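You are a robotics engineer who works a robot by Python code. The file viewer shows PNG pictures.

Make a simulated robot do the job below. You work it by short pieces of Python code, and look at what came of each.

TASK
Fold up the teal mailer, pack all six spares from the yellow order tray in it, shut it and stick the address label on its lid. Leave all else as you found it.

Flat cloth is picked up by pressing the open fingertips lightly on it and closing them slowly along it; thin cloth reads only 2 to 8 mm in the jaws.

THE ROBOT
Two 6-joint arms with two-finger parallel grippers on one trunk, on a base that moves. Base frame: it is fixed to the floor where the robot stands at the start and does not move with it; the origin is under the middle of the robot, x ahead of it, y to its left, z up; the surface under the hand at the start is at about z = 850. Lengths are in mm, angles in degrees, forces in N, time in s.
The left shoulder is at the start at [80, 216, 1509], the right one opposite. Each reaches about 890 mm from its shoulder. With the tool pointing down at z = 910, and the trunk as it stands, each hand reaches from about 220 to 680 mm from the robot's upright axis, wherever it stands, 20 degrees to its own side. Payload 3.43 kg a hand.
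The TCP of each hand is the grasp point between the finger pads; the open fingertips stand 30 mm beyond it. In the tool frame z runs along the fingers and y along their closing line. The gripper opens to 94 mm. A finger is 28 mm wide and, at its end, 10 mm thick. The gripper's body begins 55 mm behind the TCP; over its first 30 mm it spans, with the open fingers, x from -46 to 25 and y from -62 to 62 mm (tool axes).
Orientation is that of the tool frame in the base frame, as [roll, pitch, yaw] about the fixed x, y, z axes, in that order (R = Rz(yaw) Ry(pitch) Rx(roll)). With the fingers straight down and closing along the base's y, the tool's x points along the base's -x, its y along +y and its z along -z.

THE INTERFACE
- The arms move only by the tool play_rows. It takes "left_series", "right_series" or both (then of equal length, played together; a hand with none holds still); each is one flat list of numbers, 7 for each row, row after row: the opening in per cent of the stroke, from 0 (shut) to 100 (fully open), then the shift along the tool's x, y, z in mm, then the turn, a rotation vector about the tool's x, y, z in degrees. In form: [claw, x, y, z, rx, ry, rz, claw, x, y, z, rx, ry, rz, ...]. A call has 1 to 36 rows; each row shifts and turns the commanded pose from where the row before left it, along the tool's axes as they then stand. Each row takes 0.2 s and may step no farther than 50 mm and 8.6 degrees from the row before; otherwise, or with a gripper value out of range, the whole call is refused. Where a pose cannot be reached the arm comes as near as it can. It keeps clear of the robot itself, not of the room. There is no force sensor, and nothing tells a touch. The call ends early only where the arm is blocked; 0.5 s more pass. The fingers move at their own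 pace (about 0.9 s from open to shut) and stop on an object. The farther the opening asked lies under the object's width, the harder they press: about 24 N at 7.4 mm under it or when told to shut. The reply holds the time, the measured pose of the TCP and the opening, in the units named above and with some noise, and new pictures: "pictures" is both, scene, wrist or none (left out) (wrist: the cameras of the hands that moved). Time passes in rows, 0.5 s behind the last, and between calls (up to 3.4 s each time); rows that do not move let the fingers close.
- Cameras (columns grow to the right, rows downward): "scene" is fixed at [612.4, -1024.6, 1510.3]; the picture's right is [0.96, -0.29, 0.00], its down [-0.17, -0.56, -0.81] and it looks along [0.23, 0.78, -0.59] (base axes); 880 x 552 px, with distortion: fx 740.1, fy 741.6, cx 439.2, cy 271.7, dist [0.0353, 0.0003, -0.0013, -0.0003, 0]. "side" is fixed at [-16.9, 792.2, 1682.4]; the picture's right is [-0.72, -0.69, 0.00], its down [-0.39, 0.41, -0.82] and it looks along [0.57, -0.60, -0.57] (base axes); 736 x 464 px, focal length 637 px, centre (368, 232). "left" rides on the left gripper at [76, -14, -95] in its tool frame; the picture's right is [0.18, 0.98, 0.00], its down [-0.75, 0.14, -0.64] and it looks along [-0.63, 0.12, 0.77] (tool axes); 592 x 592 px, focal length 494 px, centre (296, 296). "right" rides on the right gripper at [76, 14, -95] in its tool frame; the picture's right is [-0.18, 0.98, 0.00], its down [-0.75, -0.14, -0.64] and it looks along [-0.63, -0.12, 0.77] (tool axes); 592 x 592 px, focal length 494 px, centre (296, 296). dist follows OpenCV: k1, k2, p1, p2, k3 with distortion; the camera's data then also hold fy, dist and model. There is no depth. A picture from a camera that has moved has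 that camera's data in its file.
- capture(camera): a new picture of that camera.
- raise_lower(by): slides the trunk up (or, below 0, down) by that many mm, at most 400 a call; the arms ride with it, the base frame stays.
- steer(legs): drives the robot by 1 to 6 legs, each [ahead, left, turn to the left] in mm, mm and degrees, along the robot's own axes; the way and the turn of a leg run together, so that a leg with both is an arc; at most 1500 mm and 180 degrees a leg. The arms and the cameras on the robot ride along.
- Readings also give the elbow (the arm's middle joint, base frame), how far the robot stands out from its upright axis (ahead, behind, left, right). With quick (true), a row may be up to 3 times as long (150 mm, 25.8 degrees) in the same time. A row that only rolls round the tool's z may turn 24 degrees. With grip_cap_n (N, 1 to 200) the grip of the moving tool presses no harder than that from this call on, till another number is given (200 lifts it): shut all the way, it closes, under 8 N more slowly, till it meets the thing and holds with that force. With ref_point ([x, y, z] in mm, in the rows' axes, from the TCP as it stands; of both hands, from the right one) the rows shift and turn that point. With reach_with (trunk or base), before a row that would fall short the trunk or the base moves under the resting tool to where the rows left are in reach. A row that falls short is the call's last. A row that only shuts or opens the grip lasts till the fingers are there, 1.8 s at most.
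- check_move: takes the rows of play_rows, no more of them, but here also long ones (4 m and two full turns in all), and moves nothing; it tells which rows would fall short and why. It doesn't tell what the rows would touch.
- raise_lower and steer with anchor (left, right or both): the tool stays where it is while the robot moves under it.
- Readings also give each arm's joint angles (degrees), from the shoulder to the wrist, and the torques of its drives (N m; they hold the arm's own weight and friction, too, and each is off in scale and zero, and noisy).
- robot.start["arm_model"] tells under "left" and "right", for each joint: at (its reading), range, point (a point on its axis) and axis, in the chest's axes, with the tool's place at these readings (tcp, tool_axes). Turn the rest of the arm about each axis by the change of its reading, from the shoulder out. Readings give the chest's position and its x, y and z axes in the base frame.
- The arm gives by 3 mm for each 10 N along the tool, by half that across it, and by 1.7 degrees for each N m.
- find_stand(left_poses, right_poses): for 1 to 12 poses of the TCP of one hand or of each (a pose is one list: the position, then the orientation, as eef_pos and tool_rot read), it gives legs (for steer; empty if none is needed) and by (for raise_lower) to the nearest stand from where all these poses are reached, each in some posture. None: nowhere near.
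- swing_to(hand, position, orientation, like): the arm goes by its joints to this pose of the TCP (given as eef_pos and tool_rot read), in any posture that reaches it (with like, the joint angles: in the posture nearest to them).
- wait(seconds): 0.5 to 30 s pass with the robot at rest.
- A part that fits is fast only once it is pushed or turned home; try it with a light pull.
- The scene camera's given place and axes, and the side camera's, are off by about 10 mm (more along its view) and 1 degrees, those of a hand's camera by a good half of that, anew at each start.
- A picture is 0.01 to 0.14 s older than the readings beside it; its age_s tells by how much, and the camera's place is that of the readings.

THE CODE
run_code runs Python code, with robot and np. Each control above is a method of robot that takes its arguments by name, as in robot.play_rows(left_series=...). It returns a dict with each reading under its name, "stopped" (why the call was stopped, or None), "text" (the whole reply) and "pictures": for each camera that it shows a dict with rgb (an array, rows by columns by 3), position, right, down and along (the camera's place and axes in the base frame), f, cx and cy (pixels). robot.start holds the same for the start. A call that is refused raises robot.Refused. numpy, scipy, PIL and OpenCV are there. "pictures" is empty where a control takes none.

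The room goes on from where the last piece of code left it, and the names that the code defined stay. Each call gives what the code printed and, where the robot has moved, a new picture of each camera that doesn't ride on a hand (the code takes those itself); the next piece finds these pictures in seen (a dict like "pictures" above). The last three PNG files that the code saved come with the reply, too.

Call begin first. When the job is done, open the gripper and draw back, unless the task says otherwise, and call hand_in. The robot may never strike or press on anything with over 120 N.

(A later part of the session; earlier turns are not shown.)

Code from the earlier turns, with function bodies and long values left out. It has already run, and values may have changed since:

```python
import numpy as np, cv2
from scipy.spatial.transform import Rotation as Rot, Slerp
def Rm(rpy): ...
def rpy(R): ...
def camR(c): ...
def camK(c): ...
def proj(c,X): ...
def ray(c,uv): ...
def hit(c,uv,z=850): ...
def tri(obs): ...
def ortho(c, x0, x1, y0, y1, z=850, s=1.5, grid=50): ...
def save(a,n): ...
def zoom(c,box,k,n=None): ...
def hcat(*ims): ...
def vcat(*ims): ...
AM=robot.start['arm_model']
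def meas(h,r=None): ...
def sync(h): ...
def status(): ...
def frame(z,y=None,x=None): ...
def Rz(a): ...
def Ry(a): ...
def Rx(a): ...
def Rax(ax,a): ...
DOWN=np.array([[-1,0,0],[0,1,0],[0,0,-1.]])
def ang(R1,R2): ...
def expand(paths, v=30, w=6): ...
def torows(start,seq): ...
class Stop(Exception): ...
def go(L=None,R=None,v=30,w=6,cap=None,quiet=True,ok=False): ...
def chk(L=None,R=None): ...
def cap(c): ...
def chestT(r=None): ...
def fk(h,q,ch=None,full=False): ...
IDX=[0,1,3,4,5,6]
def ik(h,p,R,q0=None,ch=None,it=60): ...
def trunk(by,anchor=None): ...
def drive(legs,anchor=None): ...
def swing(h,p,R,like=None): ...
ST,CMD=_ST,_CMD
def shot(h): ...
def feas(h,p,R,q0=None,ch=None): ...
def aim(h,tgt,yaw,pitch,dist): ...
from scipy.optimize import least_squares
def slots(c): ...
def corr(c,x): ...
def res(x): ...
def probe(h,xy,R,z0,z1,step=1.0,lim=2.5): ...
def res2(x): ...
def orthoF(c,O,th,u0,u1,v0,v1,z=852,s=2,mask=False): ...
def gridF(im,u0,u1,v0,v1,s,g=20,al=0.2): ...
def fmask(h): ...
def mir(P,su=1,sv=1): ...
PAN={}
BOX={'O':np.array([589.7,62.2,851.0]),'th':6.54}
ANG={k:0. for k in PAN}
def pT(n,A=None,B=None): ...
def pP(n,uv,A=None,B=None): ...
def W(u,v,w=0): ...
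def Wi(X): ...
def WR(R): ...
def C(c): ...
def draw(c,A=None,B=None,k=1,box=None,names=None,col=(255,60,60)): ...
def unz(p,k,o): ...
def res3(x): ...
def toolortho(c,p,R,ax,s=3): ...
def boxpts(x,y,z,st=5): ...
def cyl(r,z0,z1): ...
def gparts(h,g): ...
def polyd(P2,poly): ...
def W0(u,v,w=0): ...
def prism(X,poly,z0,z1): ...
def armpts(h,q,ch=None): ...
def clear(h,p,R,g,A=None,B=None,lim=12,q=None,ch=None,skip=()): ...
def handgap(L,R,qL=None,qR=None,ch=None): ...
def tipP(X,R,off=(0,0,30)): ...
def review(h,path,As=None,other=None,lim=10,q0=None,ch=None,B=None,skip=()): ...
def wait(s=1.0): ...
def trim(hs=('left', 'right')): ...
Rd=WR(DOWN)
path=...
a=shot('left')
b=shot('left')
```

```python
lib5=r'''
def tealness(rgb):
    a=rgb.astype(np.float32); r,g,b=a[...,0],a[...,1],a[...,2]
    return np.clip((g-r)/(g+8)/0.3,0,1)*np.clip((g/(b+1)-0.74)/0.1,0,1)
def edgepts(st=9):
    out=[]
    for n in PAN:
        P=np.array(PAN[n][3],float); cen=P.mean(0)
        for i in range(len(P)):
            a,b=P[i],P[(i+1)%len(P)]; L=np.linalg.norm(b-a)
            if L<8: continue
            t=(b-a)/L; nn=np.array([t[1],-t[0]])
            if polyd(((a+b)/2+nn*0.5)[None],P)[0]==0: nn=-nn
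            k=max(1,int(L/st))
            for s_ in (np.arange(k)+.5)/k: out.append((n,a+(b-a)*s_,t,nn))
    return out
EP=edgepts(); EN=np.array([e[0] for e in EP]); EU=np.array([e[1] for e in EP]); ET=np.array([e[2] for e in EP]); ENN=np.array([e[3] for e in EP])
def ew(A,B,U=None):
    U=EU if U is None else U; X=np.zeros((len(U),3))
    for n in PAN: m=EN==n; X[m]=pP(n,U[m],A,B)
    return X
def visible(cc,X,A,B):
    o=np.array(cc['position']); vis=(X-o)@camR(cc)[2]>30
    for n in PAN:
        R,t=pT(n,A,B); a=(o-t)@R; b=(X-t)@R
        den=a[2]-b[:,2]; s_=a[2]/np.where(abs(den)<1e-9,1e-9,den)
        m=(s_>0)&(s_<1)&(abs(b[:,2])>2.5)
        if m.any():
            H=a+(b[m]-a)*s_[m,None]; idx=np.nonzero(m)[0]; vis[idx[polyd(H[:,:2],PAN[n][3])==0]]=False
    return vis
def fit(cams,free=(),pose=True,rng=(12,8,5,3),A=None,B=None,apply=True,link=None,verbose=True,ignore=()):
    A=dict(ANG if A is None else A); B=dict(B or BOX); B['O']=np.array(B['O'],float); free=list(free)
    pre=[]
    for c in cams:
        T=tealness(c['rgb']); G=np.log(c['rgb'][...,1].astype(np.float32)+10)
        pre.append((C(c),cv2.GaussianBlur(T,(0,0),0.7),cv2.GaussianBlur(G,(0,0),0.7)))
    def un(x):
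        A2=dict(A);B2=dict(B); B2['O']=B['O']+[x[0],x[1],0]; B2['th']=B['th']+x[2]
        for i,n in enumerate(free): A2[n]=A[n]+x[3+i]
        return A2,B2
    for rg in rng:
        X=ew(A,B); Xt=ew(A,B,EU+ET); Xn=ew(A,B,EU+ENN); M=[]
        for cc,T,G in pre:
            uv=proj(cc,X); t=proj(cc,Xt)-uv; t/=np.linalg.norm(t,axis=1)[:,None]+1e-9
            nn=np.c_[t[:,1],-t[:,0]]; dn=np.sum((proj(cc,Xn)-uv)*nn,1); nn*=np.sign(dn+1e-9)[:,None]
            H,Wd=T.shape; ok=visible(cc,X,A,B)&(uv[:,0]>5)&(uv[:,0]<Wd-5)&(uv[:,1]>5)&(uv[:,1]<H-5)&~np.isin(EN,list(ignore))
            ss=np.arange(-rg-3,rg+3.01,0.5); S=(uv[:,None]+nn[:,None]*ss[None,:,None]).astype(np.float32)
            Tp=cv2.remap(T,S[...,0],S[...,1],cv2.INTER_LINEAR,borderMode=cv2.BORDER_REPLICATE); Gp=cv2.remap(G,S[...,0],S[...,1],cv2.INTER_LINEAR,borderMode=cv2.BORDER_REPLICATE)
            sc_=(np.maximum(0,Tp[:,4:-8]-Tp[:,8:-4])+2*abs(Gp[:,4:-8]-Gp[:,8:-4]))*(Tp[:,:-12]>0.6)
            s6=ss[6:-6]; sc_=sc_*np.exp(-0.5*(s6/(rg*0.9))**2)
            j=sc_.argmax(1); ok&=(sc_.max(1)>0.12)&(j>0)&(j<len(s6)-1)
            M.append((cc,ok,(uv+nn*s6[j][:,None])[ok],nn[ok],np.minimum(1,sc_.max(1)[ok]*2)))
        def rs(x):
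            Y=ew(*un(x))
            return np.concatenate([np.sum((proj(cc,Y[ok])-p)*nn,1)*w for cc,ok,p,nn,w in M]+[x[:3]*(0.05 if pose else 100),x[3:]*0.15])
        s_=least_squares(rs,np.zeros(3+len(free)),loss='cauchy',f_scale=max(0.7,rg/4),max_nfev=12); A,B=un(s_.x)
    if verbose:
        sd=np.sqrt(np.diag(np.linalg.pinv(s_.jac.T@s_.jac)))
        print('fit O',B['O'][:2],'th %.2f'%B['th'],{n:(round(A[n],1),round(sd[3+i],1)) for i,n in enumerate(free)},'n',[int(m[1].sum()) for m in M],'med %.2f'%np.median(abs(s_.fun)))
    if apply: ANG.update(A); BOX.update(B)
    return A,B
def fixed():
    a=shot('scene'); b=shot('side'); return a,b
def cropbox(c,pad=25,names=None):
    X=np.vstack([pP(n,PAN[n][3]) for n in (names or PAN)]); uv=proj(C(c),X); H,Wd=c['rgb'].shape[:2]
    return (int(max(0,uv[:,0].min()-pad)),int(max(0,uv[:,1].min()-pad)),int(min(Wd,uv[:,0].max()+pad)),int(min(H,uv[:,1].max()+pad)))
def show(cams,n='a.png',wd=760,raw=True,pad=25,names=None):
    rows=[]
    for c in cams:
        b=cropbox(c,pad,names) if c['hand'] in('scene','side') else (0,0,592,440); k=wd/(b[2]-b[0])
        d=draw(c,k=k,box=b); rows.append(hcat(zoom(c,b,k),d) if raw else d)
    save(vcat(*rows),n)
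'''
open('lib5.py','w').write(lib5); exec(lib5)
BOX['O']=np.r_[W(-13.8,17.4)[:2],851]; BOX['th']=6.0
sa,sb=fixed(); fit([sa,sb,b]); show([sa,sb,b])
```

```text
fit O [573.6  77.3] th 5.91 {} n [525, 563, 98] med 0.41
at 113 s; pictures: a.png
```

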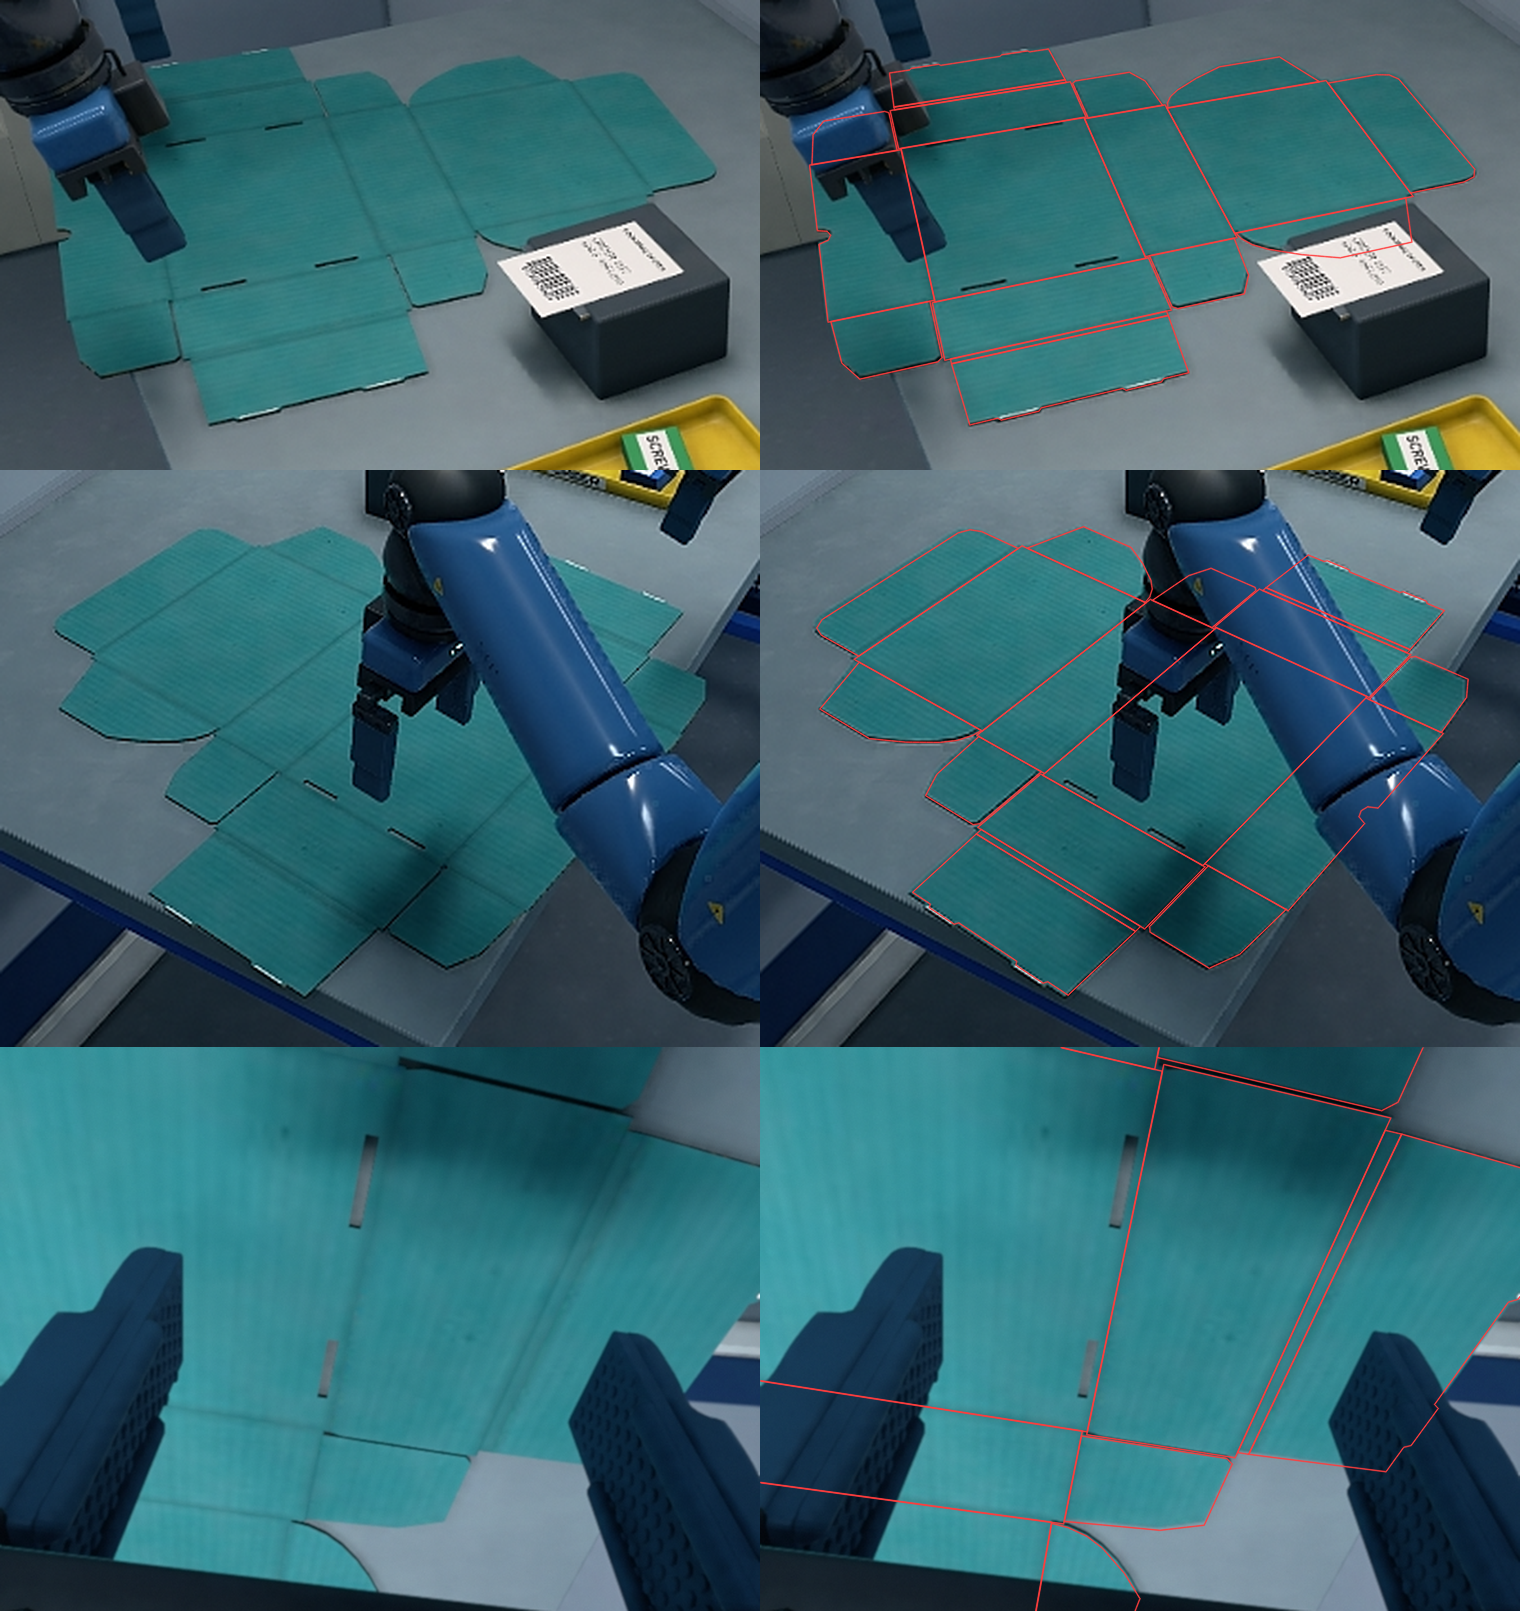

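```python
def Fp(th,r=62,v=-70): return W(-83-r*np.cos(np.radians(th)),v,1+r*np.sin(np.radians(th)))
RF=WR(Ry(-60)@DOWN); TT=(-14,0,30)
def F_(X,R=None): R=RF if R is None else R; return (tipP(X,R,TT),R,0)
hold=(W(25,55,29),WR(DOWN),100)
pathF=[F_(W(-190,-70,70)),F_(W(-180,-70,-13)),F_(W(-149,-70,-13)),F_(W(-149,-70,15))]+[F_(Fp(t)) for t in (30,45,60,75,90,105,120)]
AsF=[{}]*3+[{'F':15}]+[{'F':t} for t in (30,45,60,75,90,105,120)]
review('left',[hold]); review('right',pathF,AsF,other=hold)
_=chk(R=pathF)
```

```text
0 ok [-27  34  50   0 -84  26] gap 216.8 {'f+/base': 1.0, 'f+/table': 0.0, 'f-/base': 1.0, 'f-/table': 0.0}
0 ok [-46 -42 118 -61 -46  80] gap 150.0 {}
1 ok [-42 -35 100 -73 -38  94] gap 189.0 {}
2 ok [-31 -32  98 -70 -29  85] gap 162.3 {'f+/F': 6.5, 'f+/table': 1.8, 'f-/F': 6.5, 'f-/table': 3.0}
3 ok [-31 -34 105 -63 -31  77] gap 153.3 {'f+/F': 1.2, 'f+/table': 9.1, 'f-/F': 1.2}
4 ok [-28 -33 108 -56 -30  68] gap 135.9 {'f+/F': 0.0, 'f+/table': 8.5, 'f-/F': 0.0, 'f-/table': 9.1}
5 ok [-26 -33 110 -51 -30  61] gap 123.3 {'f+/F': 0.0, 'f-/F': 0.0}
6 ok [-24 -32 112 -46 -30  55] gap 112.3 {'f+/F': 0.0, 'f-/F': 0.0}
7 ok [-22 -30 112 -41 -30  49] gap 102.1 {'f+/F': 0.0, 'f-/F': 0.0}
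8 ok [-20 -28 111 -37 -30  44] gap 87.7 {'f+/F': 0.0, 'f-/F': 0.0}
9 ok [-18 -25 109 -34 -30  40] gap 74.4 {'f+/F': 0.0, 'f-/F': 0.0}
10 ok [-17 -23 106 -33 -29  38] gap 64.2 {'f+/F': 0.0, 'f-/F': 0.0}
every row is in reach
at 113 s; pictures: scene, side
```

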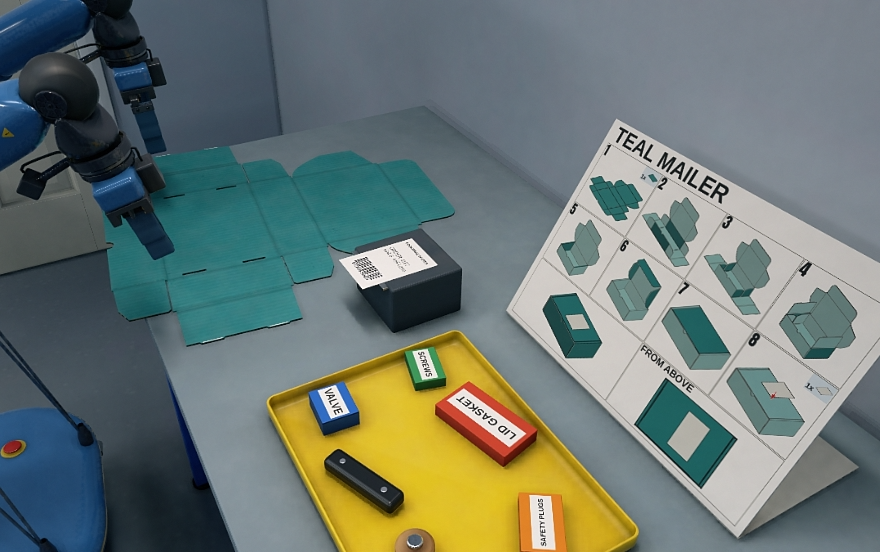

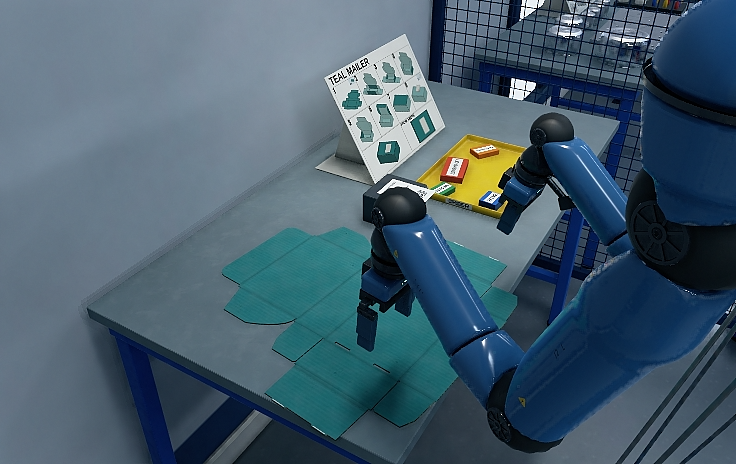

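```python
TABLE=[W0(-188,279)[:2],W0(506,355)[:2],W0(675,-1200)[:2],W0(-25,-1270)[:2]]
go(L=[(W(25,55,60),WR(DOWN),100)]); go(L=[(W(25,55,37),None)],v=12); go(L=[hold],v=4)
vv=-92
go(R=[F_(W(-175,vv-60,110),WR(Ry(-35)@DOWN)),F_(W(-185,vv,60))])
go(R=[F_(W(-180,vv,-13))],v=15,quiet=False)
c=shot('right'); sa,sb=fixed()
cc=C(c); im=draw(c,k=1.5)
E=proj(cc,np.linspace(np.r_[TABLE[0],850],np.r_[TABLE[3],850],200)[20:80])*1.5
for p in E: cv2.circle(im,(int(p[0]),int(p[1])),2,(255,255,0),-1)
save(im,'a.png')
```

```text
left p [592.7 135.4 882.9] rpy [ 180.     0.2 -174.3] w 93.7 err [-0.1  0.8  3.9] [ 0.  -0.2 -0.2] q [-27.  34.   0.  51.   0. -85.  26.]
right p [372.1 -36.7 839.7] rpy [ 179.8   60.  -174. ] w 0.0 err [ 0.9 -0.6 -0.2] [0.1 0.  0.3] q [-28. -37.   0. 100. -76. -25.  90.]
t 121.1 chest [23.6, 103.7, 1430.8] base [20.1, 104.8, 6.5]
at 121 s; pictures: scene, side, a.png
```

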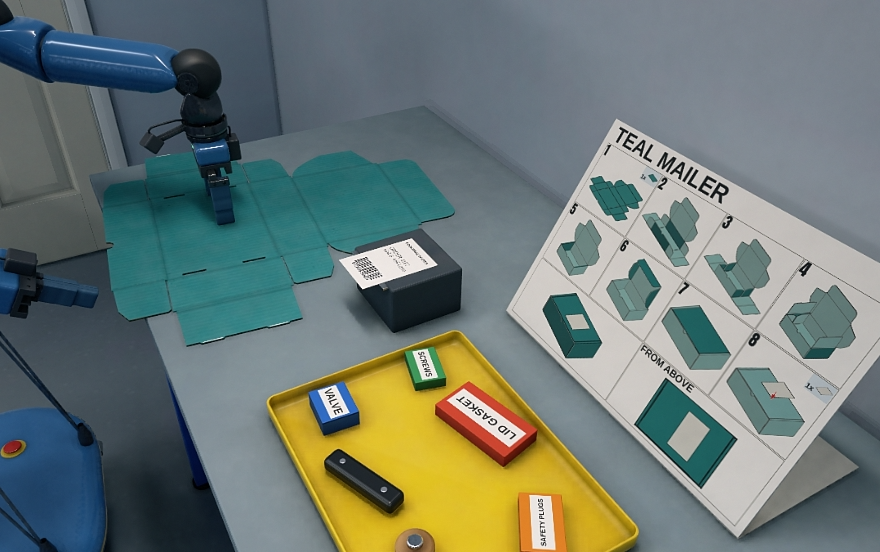

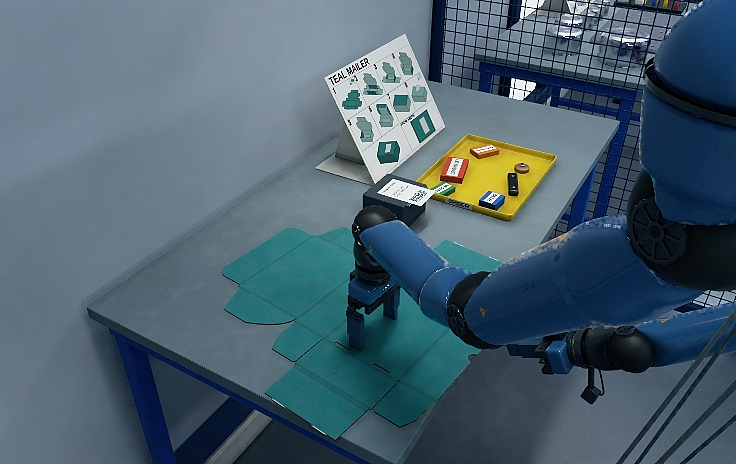

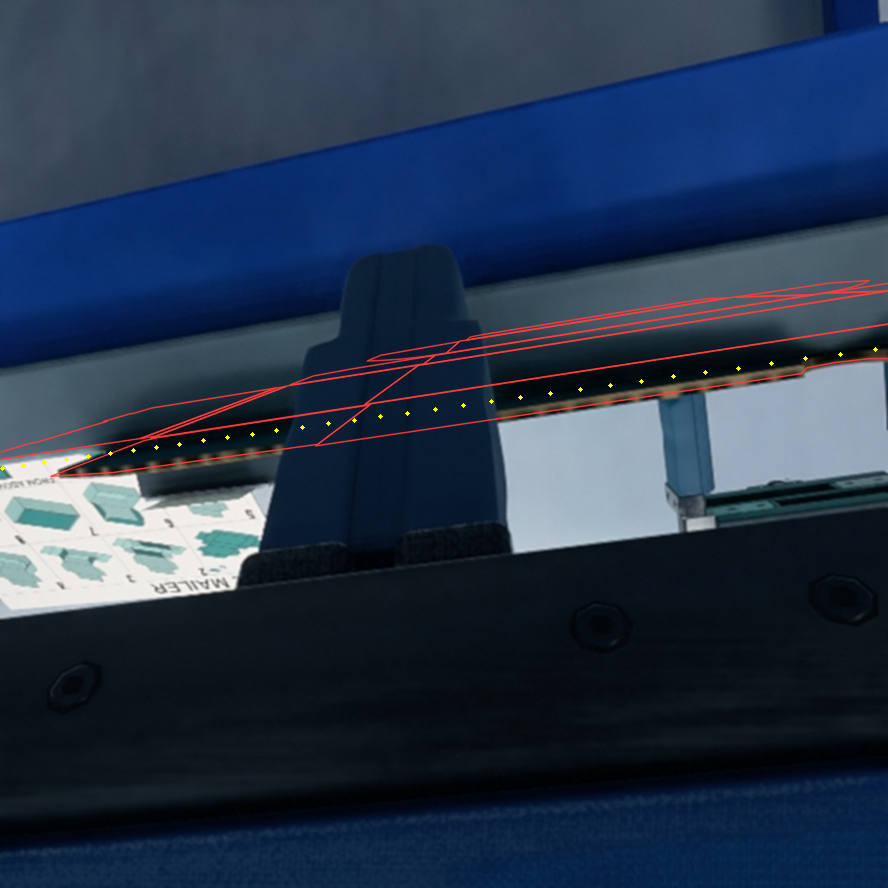

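```python
go(R=[F_(W(-147,vv,-13))],v=8)
go(R=[F_(W(-146,vv,12))]+[F_(Fp(t,60,vv)) for t in (25,35,45,60)],v=7,quiet=False)
ANG['F']=60
sa,sb=fixed(); c=shot('left'); fit([sa,sb],['F','eFL','eFR','B']); show([sa,sb])
```

```text
left p [595.5 133.6 886.1] rpy [-179.6    0.4 -173.9] w 93.3 err [ 2.7 -1.   7.1] [-0.4 -0.4  0.2] q [-27.  35.   0.  51.   0. -85.  27.]
right p [437.1 -29.3 903.3] rpy [ 179.8   59.6 -174. ] w 0.0 err [-0.7 -0.1 -2.5] [0.1 0.4 0.3] q [-15. -32.   0. 112. -34. -24.  40.]
t 125.8 chest [27.5, 102.7, 1431.3] base [20.1, 104.7, 6.5]
fit O [586.9  76.1] th 10.44 {'F': (np.float64(41.3), np.float64(0.4)), 'eFL': (np.float64(2.2), np.float64(0.5)), 'eFR': (np.float64(3.0), np.float64(0.5)), 'B': (np.float64(0.7), np.float64(0.1))} n [567, 525] med 0.29
at 126 s; pictures: scene, side, a.png
```

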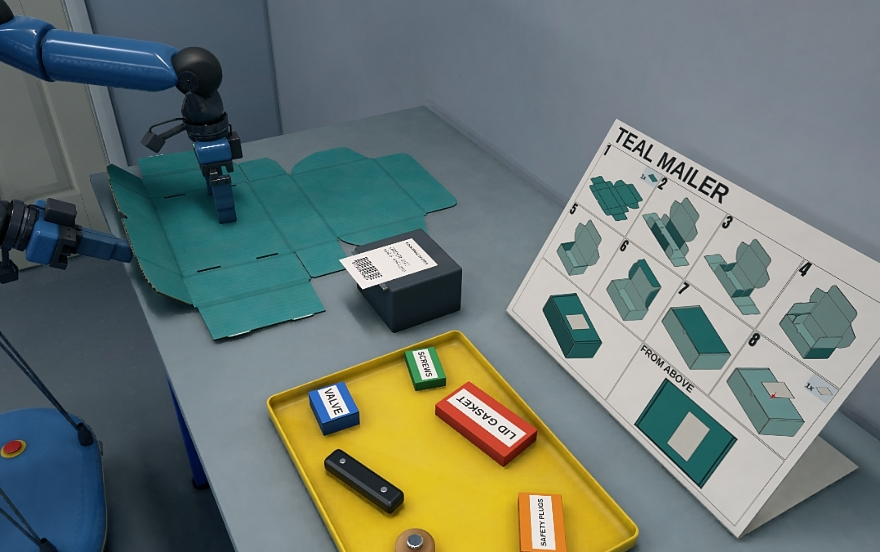

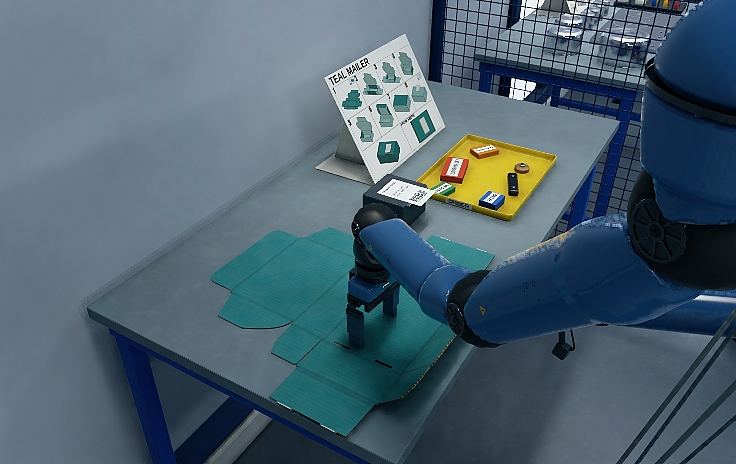

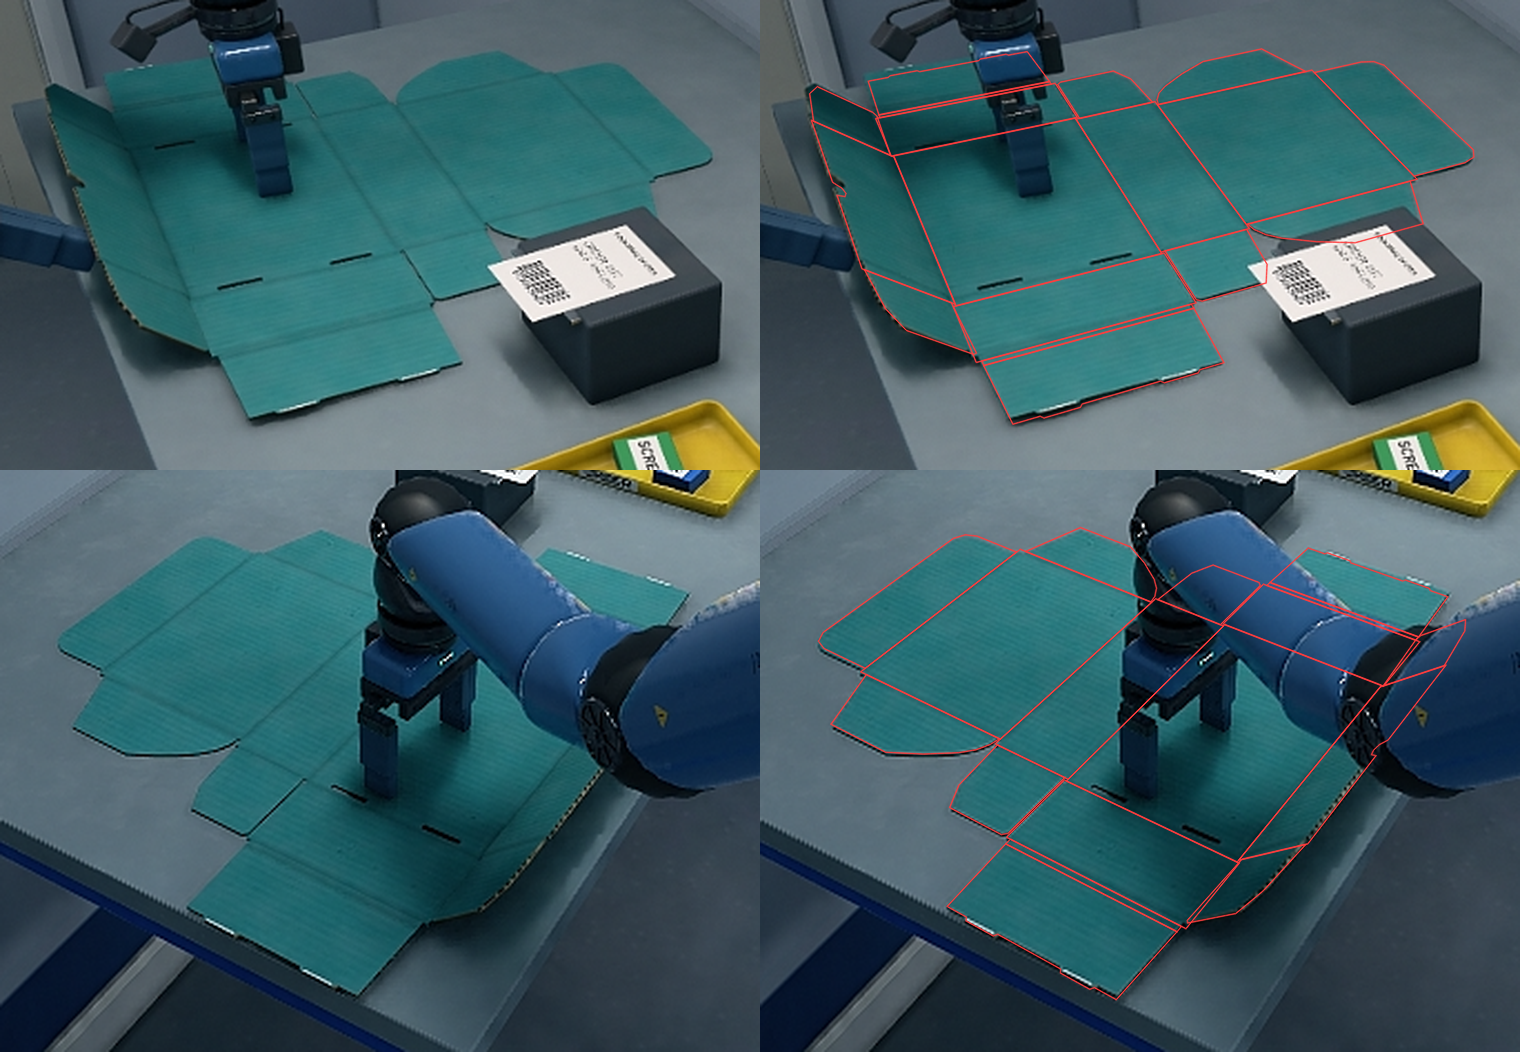

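```python
def jac(h,q):
    P,Rt,pts,axs=fk(h,q,None,True)
    return np.array([np.cross(axs[i],P+Rt[:,2]*30-pts[i])/1000 for i in IDX])
def tq(h): return np.array(ST['r'][h+'_joint torques'])[IDX]
wait(0.5); t1={h:tq(h) for h in CMD}; q1={h:ST['r'][h+'_joint angles'] for h in CMD}; print(t1)
p0=CMD['right'][0].copy()
for k in (5,10,15,20,30):
    go(R=[(p0+WR(np.array([-0.66,0,-0.75]))*k,None)],v=5); pl,_=meas('left');pr,_=meas('right')
    print(k,pl-CMD['left'][0],pr-CMD['right'][0],tq('right'),tq('left'))
t2={h:tq(h) for h in CMD}
for h in CMD: print(h,np.linalg.lstsq(jac(h,q1[h]),t1[h]-t2[h],rcond=None)[0])
ANG['F']=25
sa,sb=fixed(); fit([sa,sb],['F','eFL','eFR','B'],rng=(20,12,8,5,3)); show([sa,sb])
```

```text
{'left': array([-0.2, 11.4,  2.6, -0.2, -1. , -0. ]), 'right': array([-0.3,  1.6,  9.7, -0.5,  1.8, -0.1])}
5 [2.5 0.3 5.6] [ 0.1 -1.3 -1. ] [-0.5  0.   8.5 -0.5  1.5 -0.1] [-0.4 12.5  3.4 -0.1 -0.8 -0. ]
10 [-0.1  0.5  6.2] [ 1.1  0.5 -0.4] [-0.1 -0.3  8.8 -0.4  1.4 -0.1] [-0.6 13.6  3.7 -0.1 -0.7  0. ]
15 [ 1.  -0.8  4.6] [ 1.   0.4 -0.8] [ 0.3  0.4  8.7 -0.4  1.3 -0.2] [-0.5 14.4  4.4 -0.  -0.6  0. ]
20 [ 0.7 -0.7  4.4] [ 0.8 -1.1  1. ] [-0.7 -0.9  7.8 -0.4  1.  -0. ] [-0.5 15.   4.5 -0.1 -0.6  0.1]
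30 [ 0.5 -0.6  4.4] [ 1.9 -0.8  1.2] [ 0.5 -1.9  6.9 -0.2  0.8 -0.1] [-0.5 15.4  4.4 -0.  -0.4  0.1]
left [-2.4  1.6 -4. ]
right [3.2 2.6 3.9]
fit O [584.6  77.4] th 10.48 {'F': (np.float64(22.8), np.float64(0.4)), 'eFL': (np.float64(0.8), np.float64(0.5)), 'eFR': (np.float64(1.2), np.float64(0.5)), 'B': (np.float64(0.9), np.float64(0.1))} n [582, 559] med 0.33
at 130 s; pictures: scene, side, a.png
```

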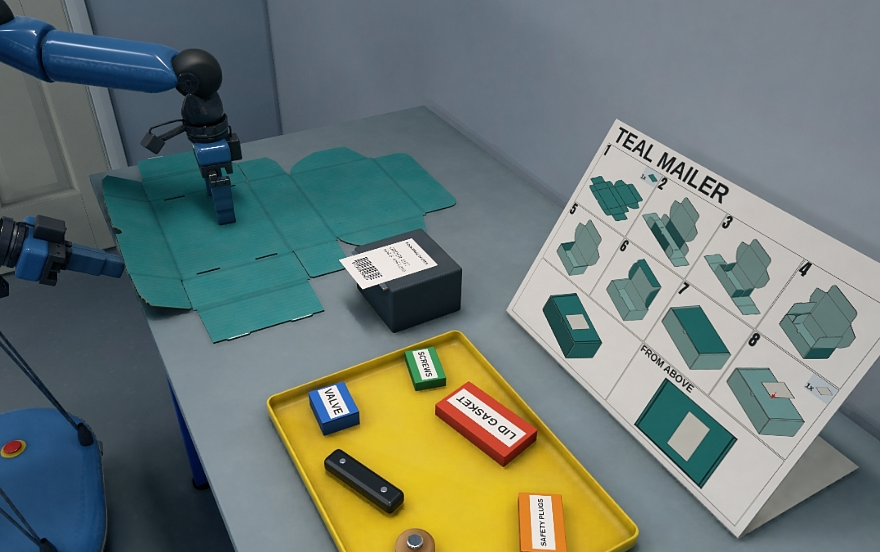

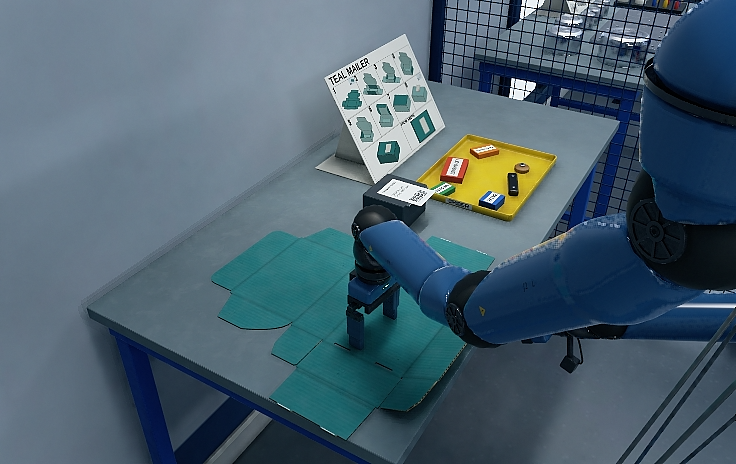

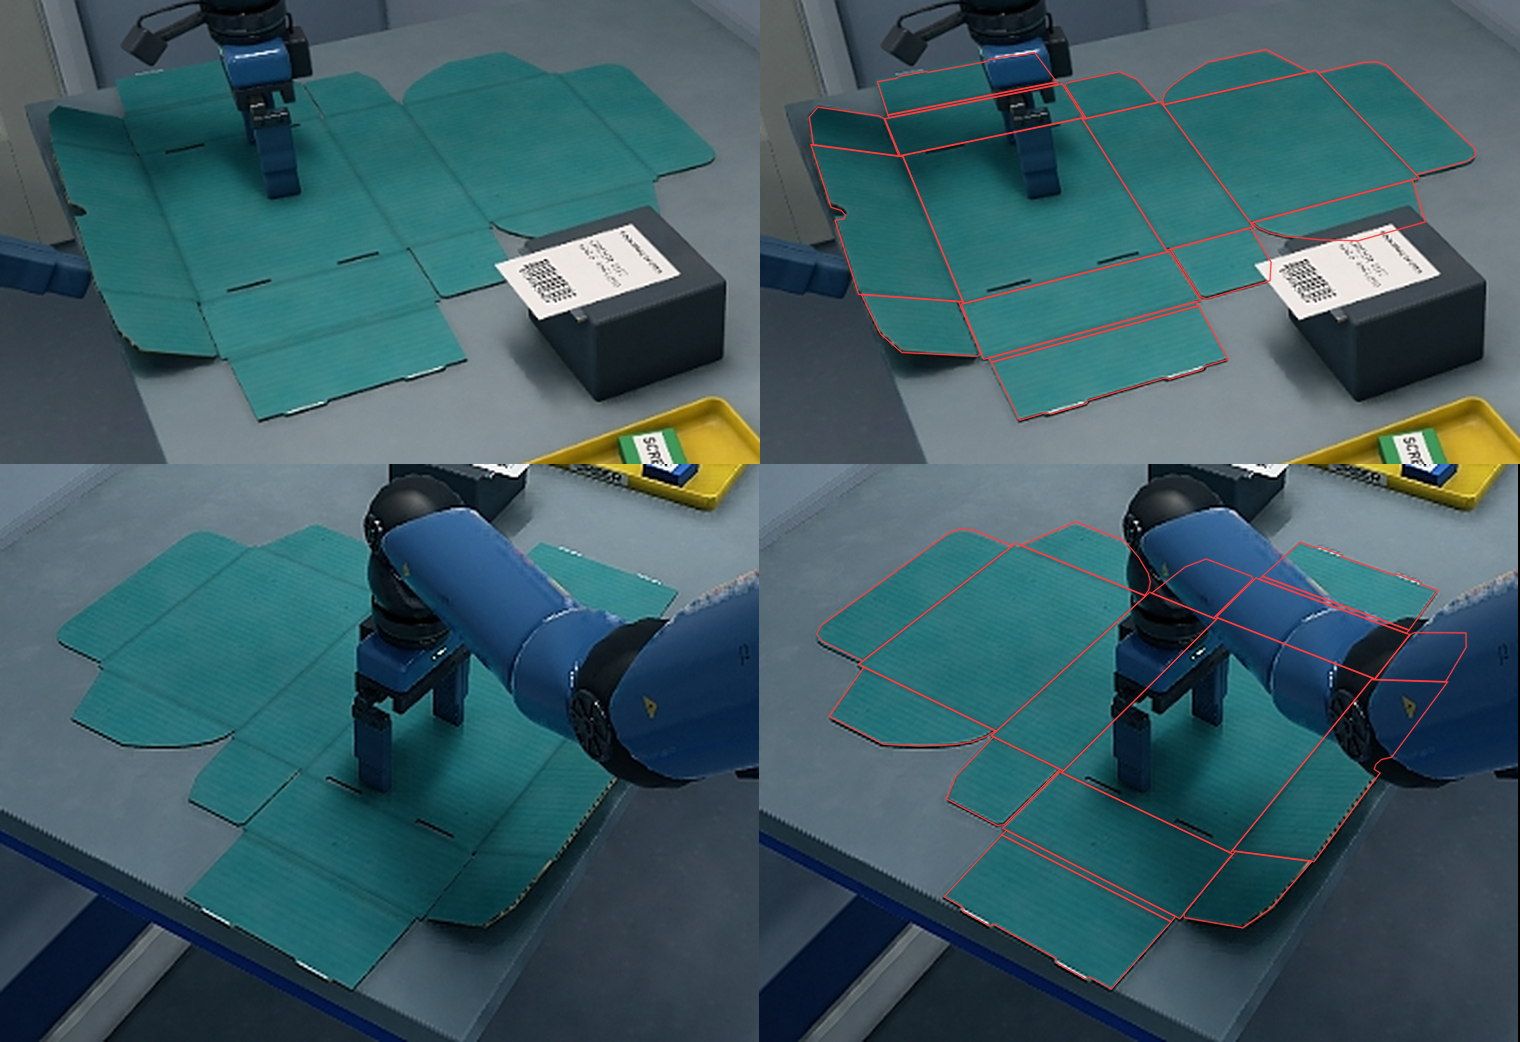

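```python
go(L=[(CMD['left'][0]+[0,0,25],None)],v=8); go(L=[(np.array([520,260,985.]),WR(Ry(-10)@DOWN),100)])
go(R=[(CMD['right'][0]+[-25,0,0],None)],v=10)
Rk=Rz(105)@DOWN
path=[(np.array([360,-80,960.]),Rz(10)@Ry(-40)@DOWN,100),(np.array([330,-60,930.]),Rz(40)@DOWN,100),(np.array([330,-60,930.]),Rk,100)]
review('right',path)
go(R=path,w=8); go(R=[(None,None)]); c=shot('right'); sa,sb=fixed()
fit([sa,sb],['F','eFL','eFR','B','oL','oR','lid'])
zoom(c,(0,0,592,440),2,'a.png')
for z in (0,150,250,300): print(z,hit(C(sa),[(103,470),(85,430),(98,540),(40,410)],z))
```

```text
0 ok [  8 -43 135   9 -54 -13] gap 247.0 {}
1 ok [  -5  -24  130    0 -106  -28] gap 227.0 {}
2 ok [  -5  -24  130    0 -106  -93] gap 227.0 {}
fit O [586.  77.] th 10.82 {'F': (np.float64(18.5), np.float64(0.5)), 'eFL': (np.float64(1.2), np.float64(0.7)), 'eFR': (np.float64(1.3), np.float64(0.5)), 'B': (np.float64(1.8), np.float64(0.4)), 'oL': (np.float64(0.3), np.float64(0.3)), 'oR': (np.float64(-0.8), np.float64(0.2)), 'lid': (np.float64(-1.3), np.float64(0.6))} n [648, 543] med 0.30
0 [[199.8 396.6   0. ]
 [147.6 549.7   0. ]
 [201.  188.8   0. ]
 [ 28.  659.9   0. ]]
150 [[241.  255.9 150. ]
 [193.9 393.8 150. ]
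 [242.   68.7 150. ]
 [ 86.2 493.  150. ]]
250 [[268.4 162.1 250. ]
 [224.8 289.8 250. ]
 [269.4 -11.3 250. ]
 [125.  381.8 250. ]]
300 [[282.1 115.1 300. ]
 [240.2 237.8 300. ]
 [283.1 -51.4 300. ]
 [144.4 326.1 300. ]]
at 138 s; pictures: scene, side, a.png
```

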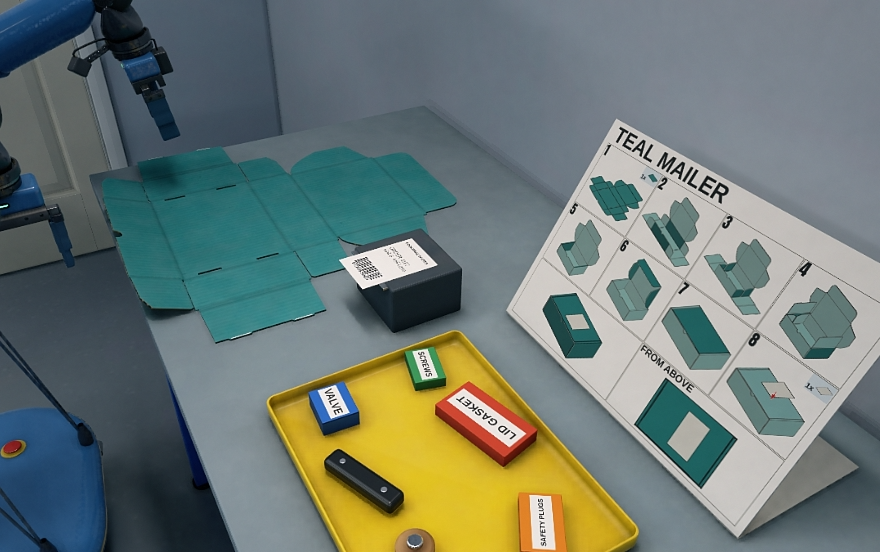

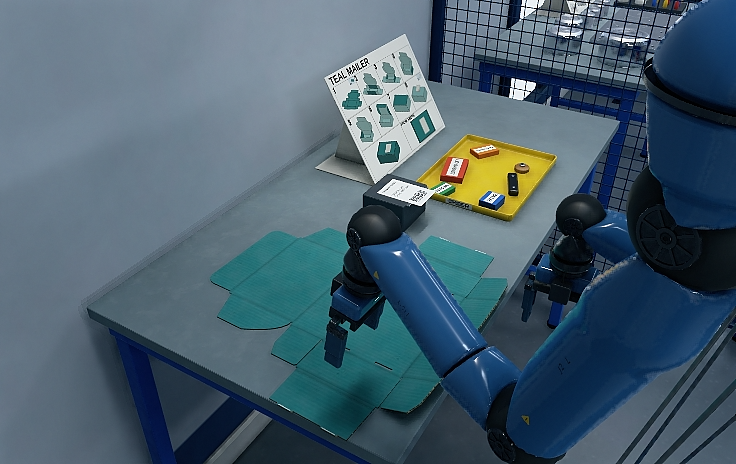

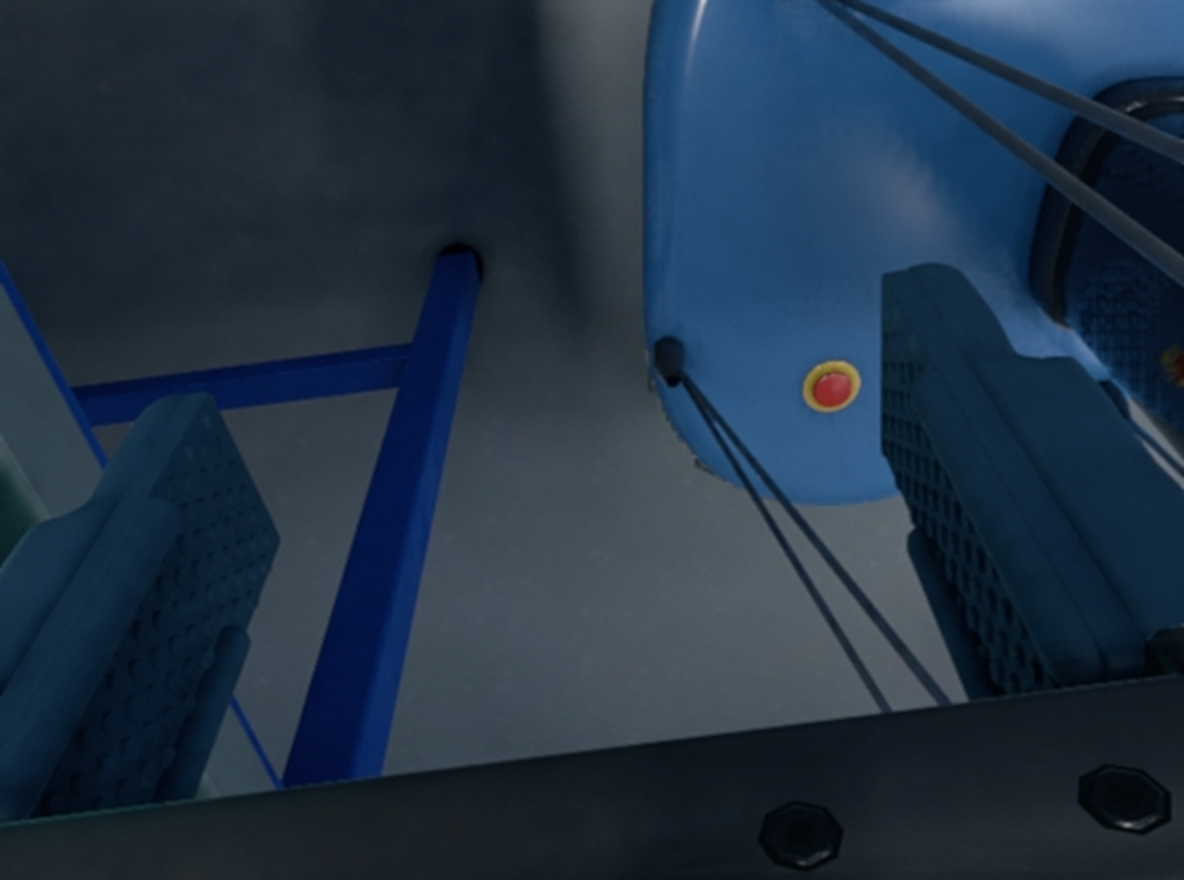

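```python
for k in ('eFL','eFR','B','oL','oR','lid'): ANG[k]=0.
def CH(u,v,z,dth=0): return (np.r_[W(u,v)[:2],z],Rz(BOX['th']+dth))
def Rw(z,x=None,y=None): return WR(frame(z,y=y,x=x))
ch=CH(-480,40,1400)
# left rod hooking the wing's edge
def rod(th,yaw,dip=28,r=165,over=28):
    d=np.array([np.cos(np.radians(dip))*np.sin(np.radians(yaw)),-np.cos(np.radians(dip))*np.cos(np.radians(yaw)),-np.sin(np.radians(dip))])
    R=Rw(d,x=(0,0,1))  # camera on top
    rh=np.array([np.cos(np.radians(th)),0,np.sin(np.radians(th))]); n=np.cross(rh,d); n/=np.linalg.norm(n)
    if n@np.array([-rh[2],0,rh[0]])<0: n=-n
    nw=WR(n); sup=14*abs(nw@R[:,0])+10*abs(nw@R[:,1])
    E=W(83+r*rh[0],185,1+r*rh[2])
    return (E-nw*sup+R[:,2]*(over-30),R,0)
ths=[12,20,30,45,60,75,90,105,115]
pathB=[rod(t,40) for t in ths]
Rh=Rw((0.5,0.5,-0.7),x=(-1,0,0))
holdB=(tipP(W(25,-40,8),Rh),Rh,0)
print(feas('left',*pathB[0][:2],None,ch))
review('left',pathB,[{'B':t} for t in ths],other=holdB,ch=ch)
review('right',[holdB]*3,[{'B':t} for t in (90,115,135)],other=pathB[-1],ch=ch,lim=25)
```

```text
(np.False_, array([  8.6,  48.2,   0. ,   6.4,  81.1, -49.2,  66. ]))
0 NO [  9  48   6  81 -49  66] gap 279.2 {'f+/wL': 0.8, 'f+/table': 0.0, 'f-/wL': 5.4, 'f-/table': 0.0}
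1 NO [  13  124    2   88 -111 -172] gap 281.3 {'f+/wL': 0.4, 'f-/wL': 6.3}
2 NO [  14  124    2  102  -76 -172] gap 282.3 {'f+/wL': 0.1, 'f-/wL': 7.4}
3 NO [  14  124    2   75  -81 -172] gap 282.3 {'f+/wL': 0.4, 'f-/wL': 8.4}
4 NO [  15  124    2   89  -95 -172] gap 270.9 {'f+/wL': 0.9, 'f-/wL': 9.2}
5 NO [  16  124    2   89  -80 -172] gap 258.7 {'f+/wL': 0.5, 'f-/wL': 9.9}
6 NO [  17  124    2   83  -90 -172] gap 241.4 {'f+/wL': 0.0}
7 NO [  18  124    2   91  -86 -172] gap 227.9 {'f+/wL': 0.7, 'f-/wL': 9.7}
8 NO [  19  124    2   83  -87 -172] gap 220.0 {'f+/wL': 0.3, 'f-/wL': 9.1}
0 ok [ -3  -8 102  33 -62   6] gap 220.0 {'f+/base': 1.3, 'f+/table': 2.3, 'f-/base': 0.0, 'f-/table': 0.0}
1 ok [ -3  -8 102  33 -62   6] gap 220.0 {'f+/base': 1.3, 'f+/table': 2.3, 'f-/base': 0.0, 'f-/table': 0.0, 'body/lid': 13.0, 'body/wR': 24.6}
2 ok [ -3  -8 102  33 -62   6] gap 220.0 {'f+/base': 1.3, 'f+/B': 12.4, 'f+/lid': 2.7, 'f+/table': 2.3, 'f-/base': 0.0, 'f-/B': 17.2, 'f-/lid': 9.7, 'f-/wR': 20.0, 'f-/table': 0.0, 'body/B': 19.5, 'body/eBR': 22.2, 'body/lid': 0.0, 'body/T': 3.8, 'body/wR': 0.1, 'fore/lid': -7.4, 'fore/T': -1.8, 'fore/wR': -24.0}
at 138 s; pictures: none, as the robot has not moved
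```

```python
lib6=r'''
_Z={}
for _h in ('left','right'):
    _Z[_h]=fk(_h,np.zeros(7),(np.zeros(3),np.eye(3)),True)
def _sp1(ax,a,b):
    a=a-ax*(ax@a);b=b-ax*(ax@b); return np.degrees(np.arctan2(ax@np.cross(a,b),a@b))
def iks(h,p,R,ch=None):
    c,Cm=ch or chestT(); P0,Rt0,pts,axs=_Z[h]; axs=axs/np.maximum(np.linalg.norm(axs,axis=1),1e-9)[:,None]
    Rl=Cm.T@R; w=Cm.T@(p-c)-Rl[:,2]*205.0; S=pts[1]; E=pts[3]; Wc=pts[5]
    d=w-S; a=np.linalg.norm(E-S); b=np.linalg.norm(Wc-E); L=np.linalg.norm(d)
    short=max(0,L-(a+b)); cs=np.clip((L*L-a*a-b*b)/(2*a*b),-1,1)
    q3=np.degrees(np.arccos(cs))-_sp1(axs[3],E-S,Wc-E)
    out=[]
    for back in (0,1):
        hd=np.array([d[0],d[1],0.])*(-1 if back else 1)
        q0=_sp1(axs[0],np.array([1.,0,0]),hd); Ra=Rax(axs[0],q0)
        w1=E-S+Rax(axs[3],q3)@(Wc-E); q1=_sp1(axs[1],w1,Ra.T@d)
        Rb=Ra@Rax(axs[1],q1)@Rax(axs[3],q3); M=Rb.T@Rl@Rt0.T
        z=M@axs[6]; t=np.degrees(np.arccos(np.clip(z@axs[6],-1,1)))
        for sg in (-1,1):
            q5=sg*t; q4=_sp1(axs[4],Rax(axs[5],q5)@axs[6],z)
            M6=(Rax(axs[4],q4)@Rax(axs[5],q5)).T@M; q6=_sp1(axs[6],axs[5],M6@axs[5])
            out.append(np.array([q0,q1,0,q3,q4,q5,q6]))
    return out,short
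def margin(h,q):
    lim=np.array(AM[h]['range']); lim[3,0]=14
    return min(min(q[i]-lim[i,0],lim[i,1]-q[i]) for i in IDX)
def feas(h,p,R,q0=None,ch=None):
    q0=np.array(ST['r'][h+'_joint angles'] if q0 is None else q0,float)
    qs,short=iks(h,np.array(p,float),R,ch)
    q=min(qs,key=lambda q:np.abs((q-q0+180)%360-180).sum())
    return bool(short==0 and margin(h,q)>1),q
def review(h,path,As=None,other=None,lim=10,q0=None,ch=None,B=None,skip=()):
    q=np.array(ST['r'][h+'_joint angles']) if q0 is None else q0
    oh='left' if h=='right' else 'right'; o=other or CMD[oh]; qo=feas(oh,o[0],o[1],None,ch)[1]
    for i,(p,R,g) in enumerate(path):
        f,q=feas(h,p,R,q,ch); A=ANG if As is None else dict(ANG,**As[i])
        gp=handgap((p,R,g),o,q,qo,ch) if h=='left' else handgap(o,(p,R,g),qo,q,ch)
        print(i,'ok' if f else 'NO',np.round(q[IDX]).astype(int),'gap',gp,clear(h,p,R,g,A,B,lim,q,ch,skip))
    return q
'''
open('lib6.py','w').write(lib6); exec(lib6)
for h in CMD: print(feas(h,*meas(h)),ST['r'][h+'_joint angles'])
ch=CH(-475,30,1330)
pathB=[rod(t,40) for t in ths]
Rh=Rw((0.62,0.42,-0.62),x=(0,-1,0))
holdB=(tipP(W(10,-40,10),Rh),Rh,0)
review('left',pathB,[{'B':t} for t in ths],other=holdB,ch=ch)
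review('right',[holdB]*3,[{'B':t} for t in (90,115,130)],other=pathB[-1],ch=ch,lim=25)
```

```text
(True, array([ -16.9,   11.6,    0. ,  104. ,   -3.5, -106.2,   19.2])) [-17.2, 11.6, 0.0, 104.1, -3.7, -106.3, 19.4]
(True, array([  -4.7,  -23.5,    0. ,  129.7,    0. , -106. ,  -93.6])) [-4.6, -23.7, 0.0, 129.6, 0.0, -105.6, -93.8]
0 ok [ 10  31  52  61 -61  99] gap 285.4 {'f+/wL': 0.8, 'f+/table': 0.0, 'f-/wL': 5.4, 'f-/table': 0.0}
1 ok [ 10  30  60  59 -63 105] gap 286.3 {'f+/wL': 0.4, 'f-/wL': 6.3}
2 ok [ 10  27  69  56 -67 111] gap 285.7 {'f+/wL': 0.1, 'f-/wL': 7.4}
3 ok [ 11  23  82  54 -73 118] gap 283.9 {'f+/wL': 0.4, 'f-/wL': 8.4}
4 ok [ 11  19  93  52 -78 124] gap 277.3 {'f+/wL': 0.9, 'f-/wL': 9.2}
5 ok [ 12  14 104  52 -82 128] gap 261.8 {'f+/wL': 0.5, 'f-/wL': 9.9}
6 ok [ 13   8 114  52 -85 130] gap 245.5 {'f+/wL': 0.0}
7 ok [ 15   3 120  53 -86 130] gap 232.8 {'f+/wL': 0.7, 'f-/wL': 9.7}
8 ok [ 16  -2 124  54 -87 129] gap 220.6 {'f+/wL': 0.3, 'f-/wL': 9.1}
0 ok [-10 -15 119  22 -58 -95] gap 220.6 {'f+/base': 0.2, 'f+/table': 0.0, 'f-/base': 4.7, 'f-/table': 5.7, 'body/base': 21.6, 'body/F': 25.0, 'body/table': 22.6}
1 ok [-10 -15 119  22 -58 -95] gap 220.6 {'f+/base': 0.2, 'f+/table': 0.0, 'f-/base': 4.7, 'f-/table': 5.7, 'body/base': 21.6, 'body/F': 25.0, 'body/table': 22.6}
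2 ok [-10 -15 119  22 -58 -95] gap 220.6 {'f+/base': 0.2, 'f+/table': 0.0, 'f-/base': 4.7, 'f-/table': 5.7, 'body/base': 21.6, 'body/F': 25.0, 'body/lid': 8.1, 'body/wR': 11.3, 'body/table': 22.6}
at 138 s; pictures: none, as the robot has not moved
```

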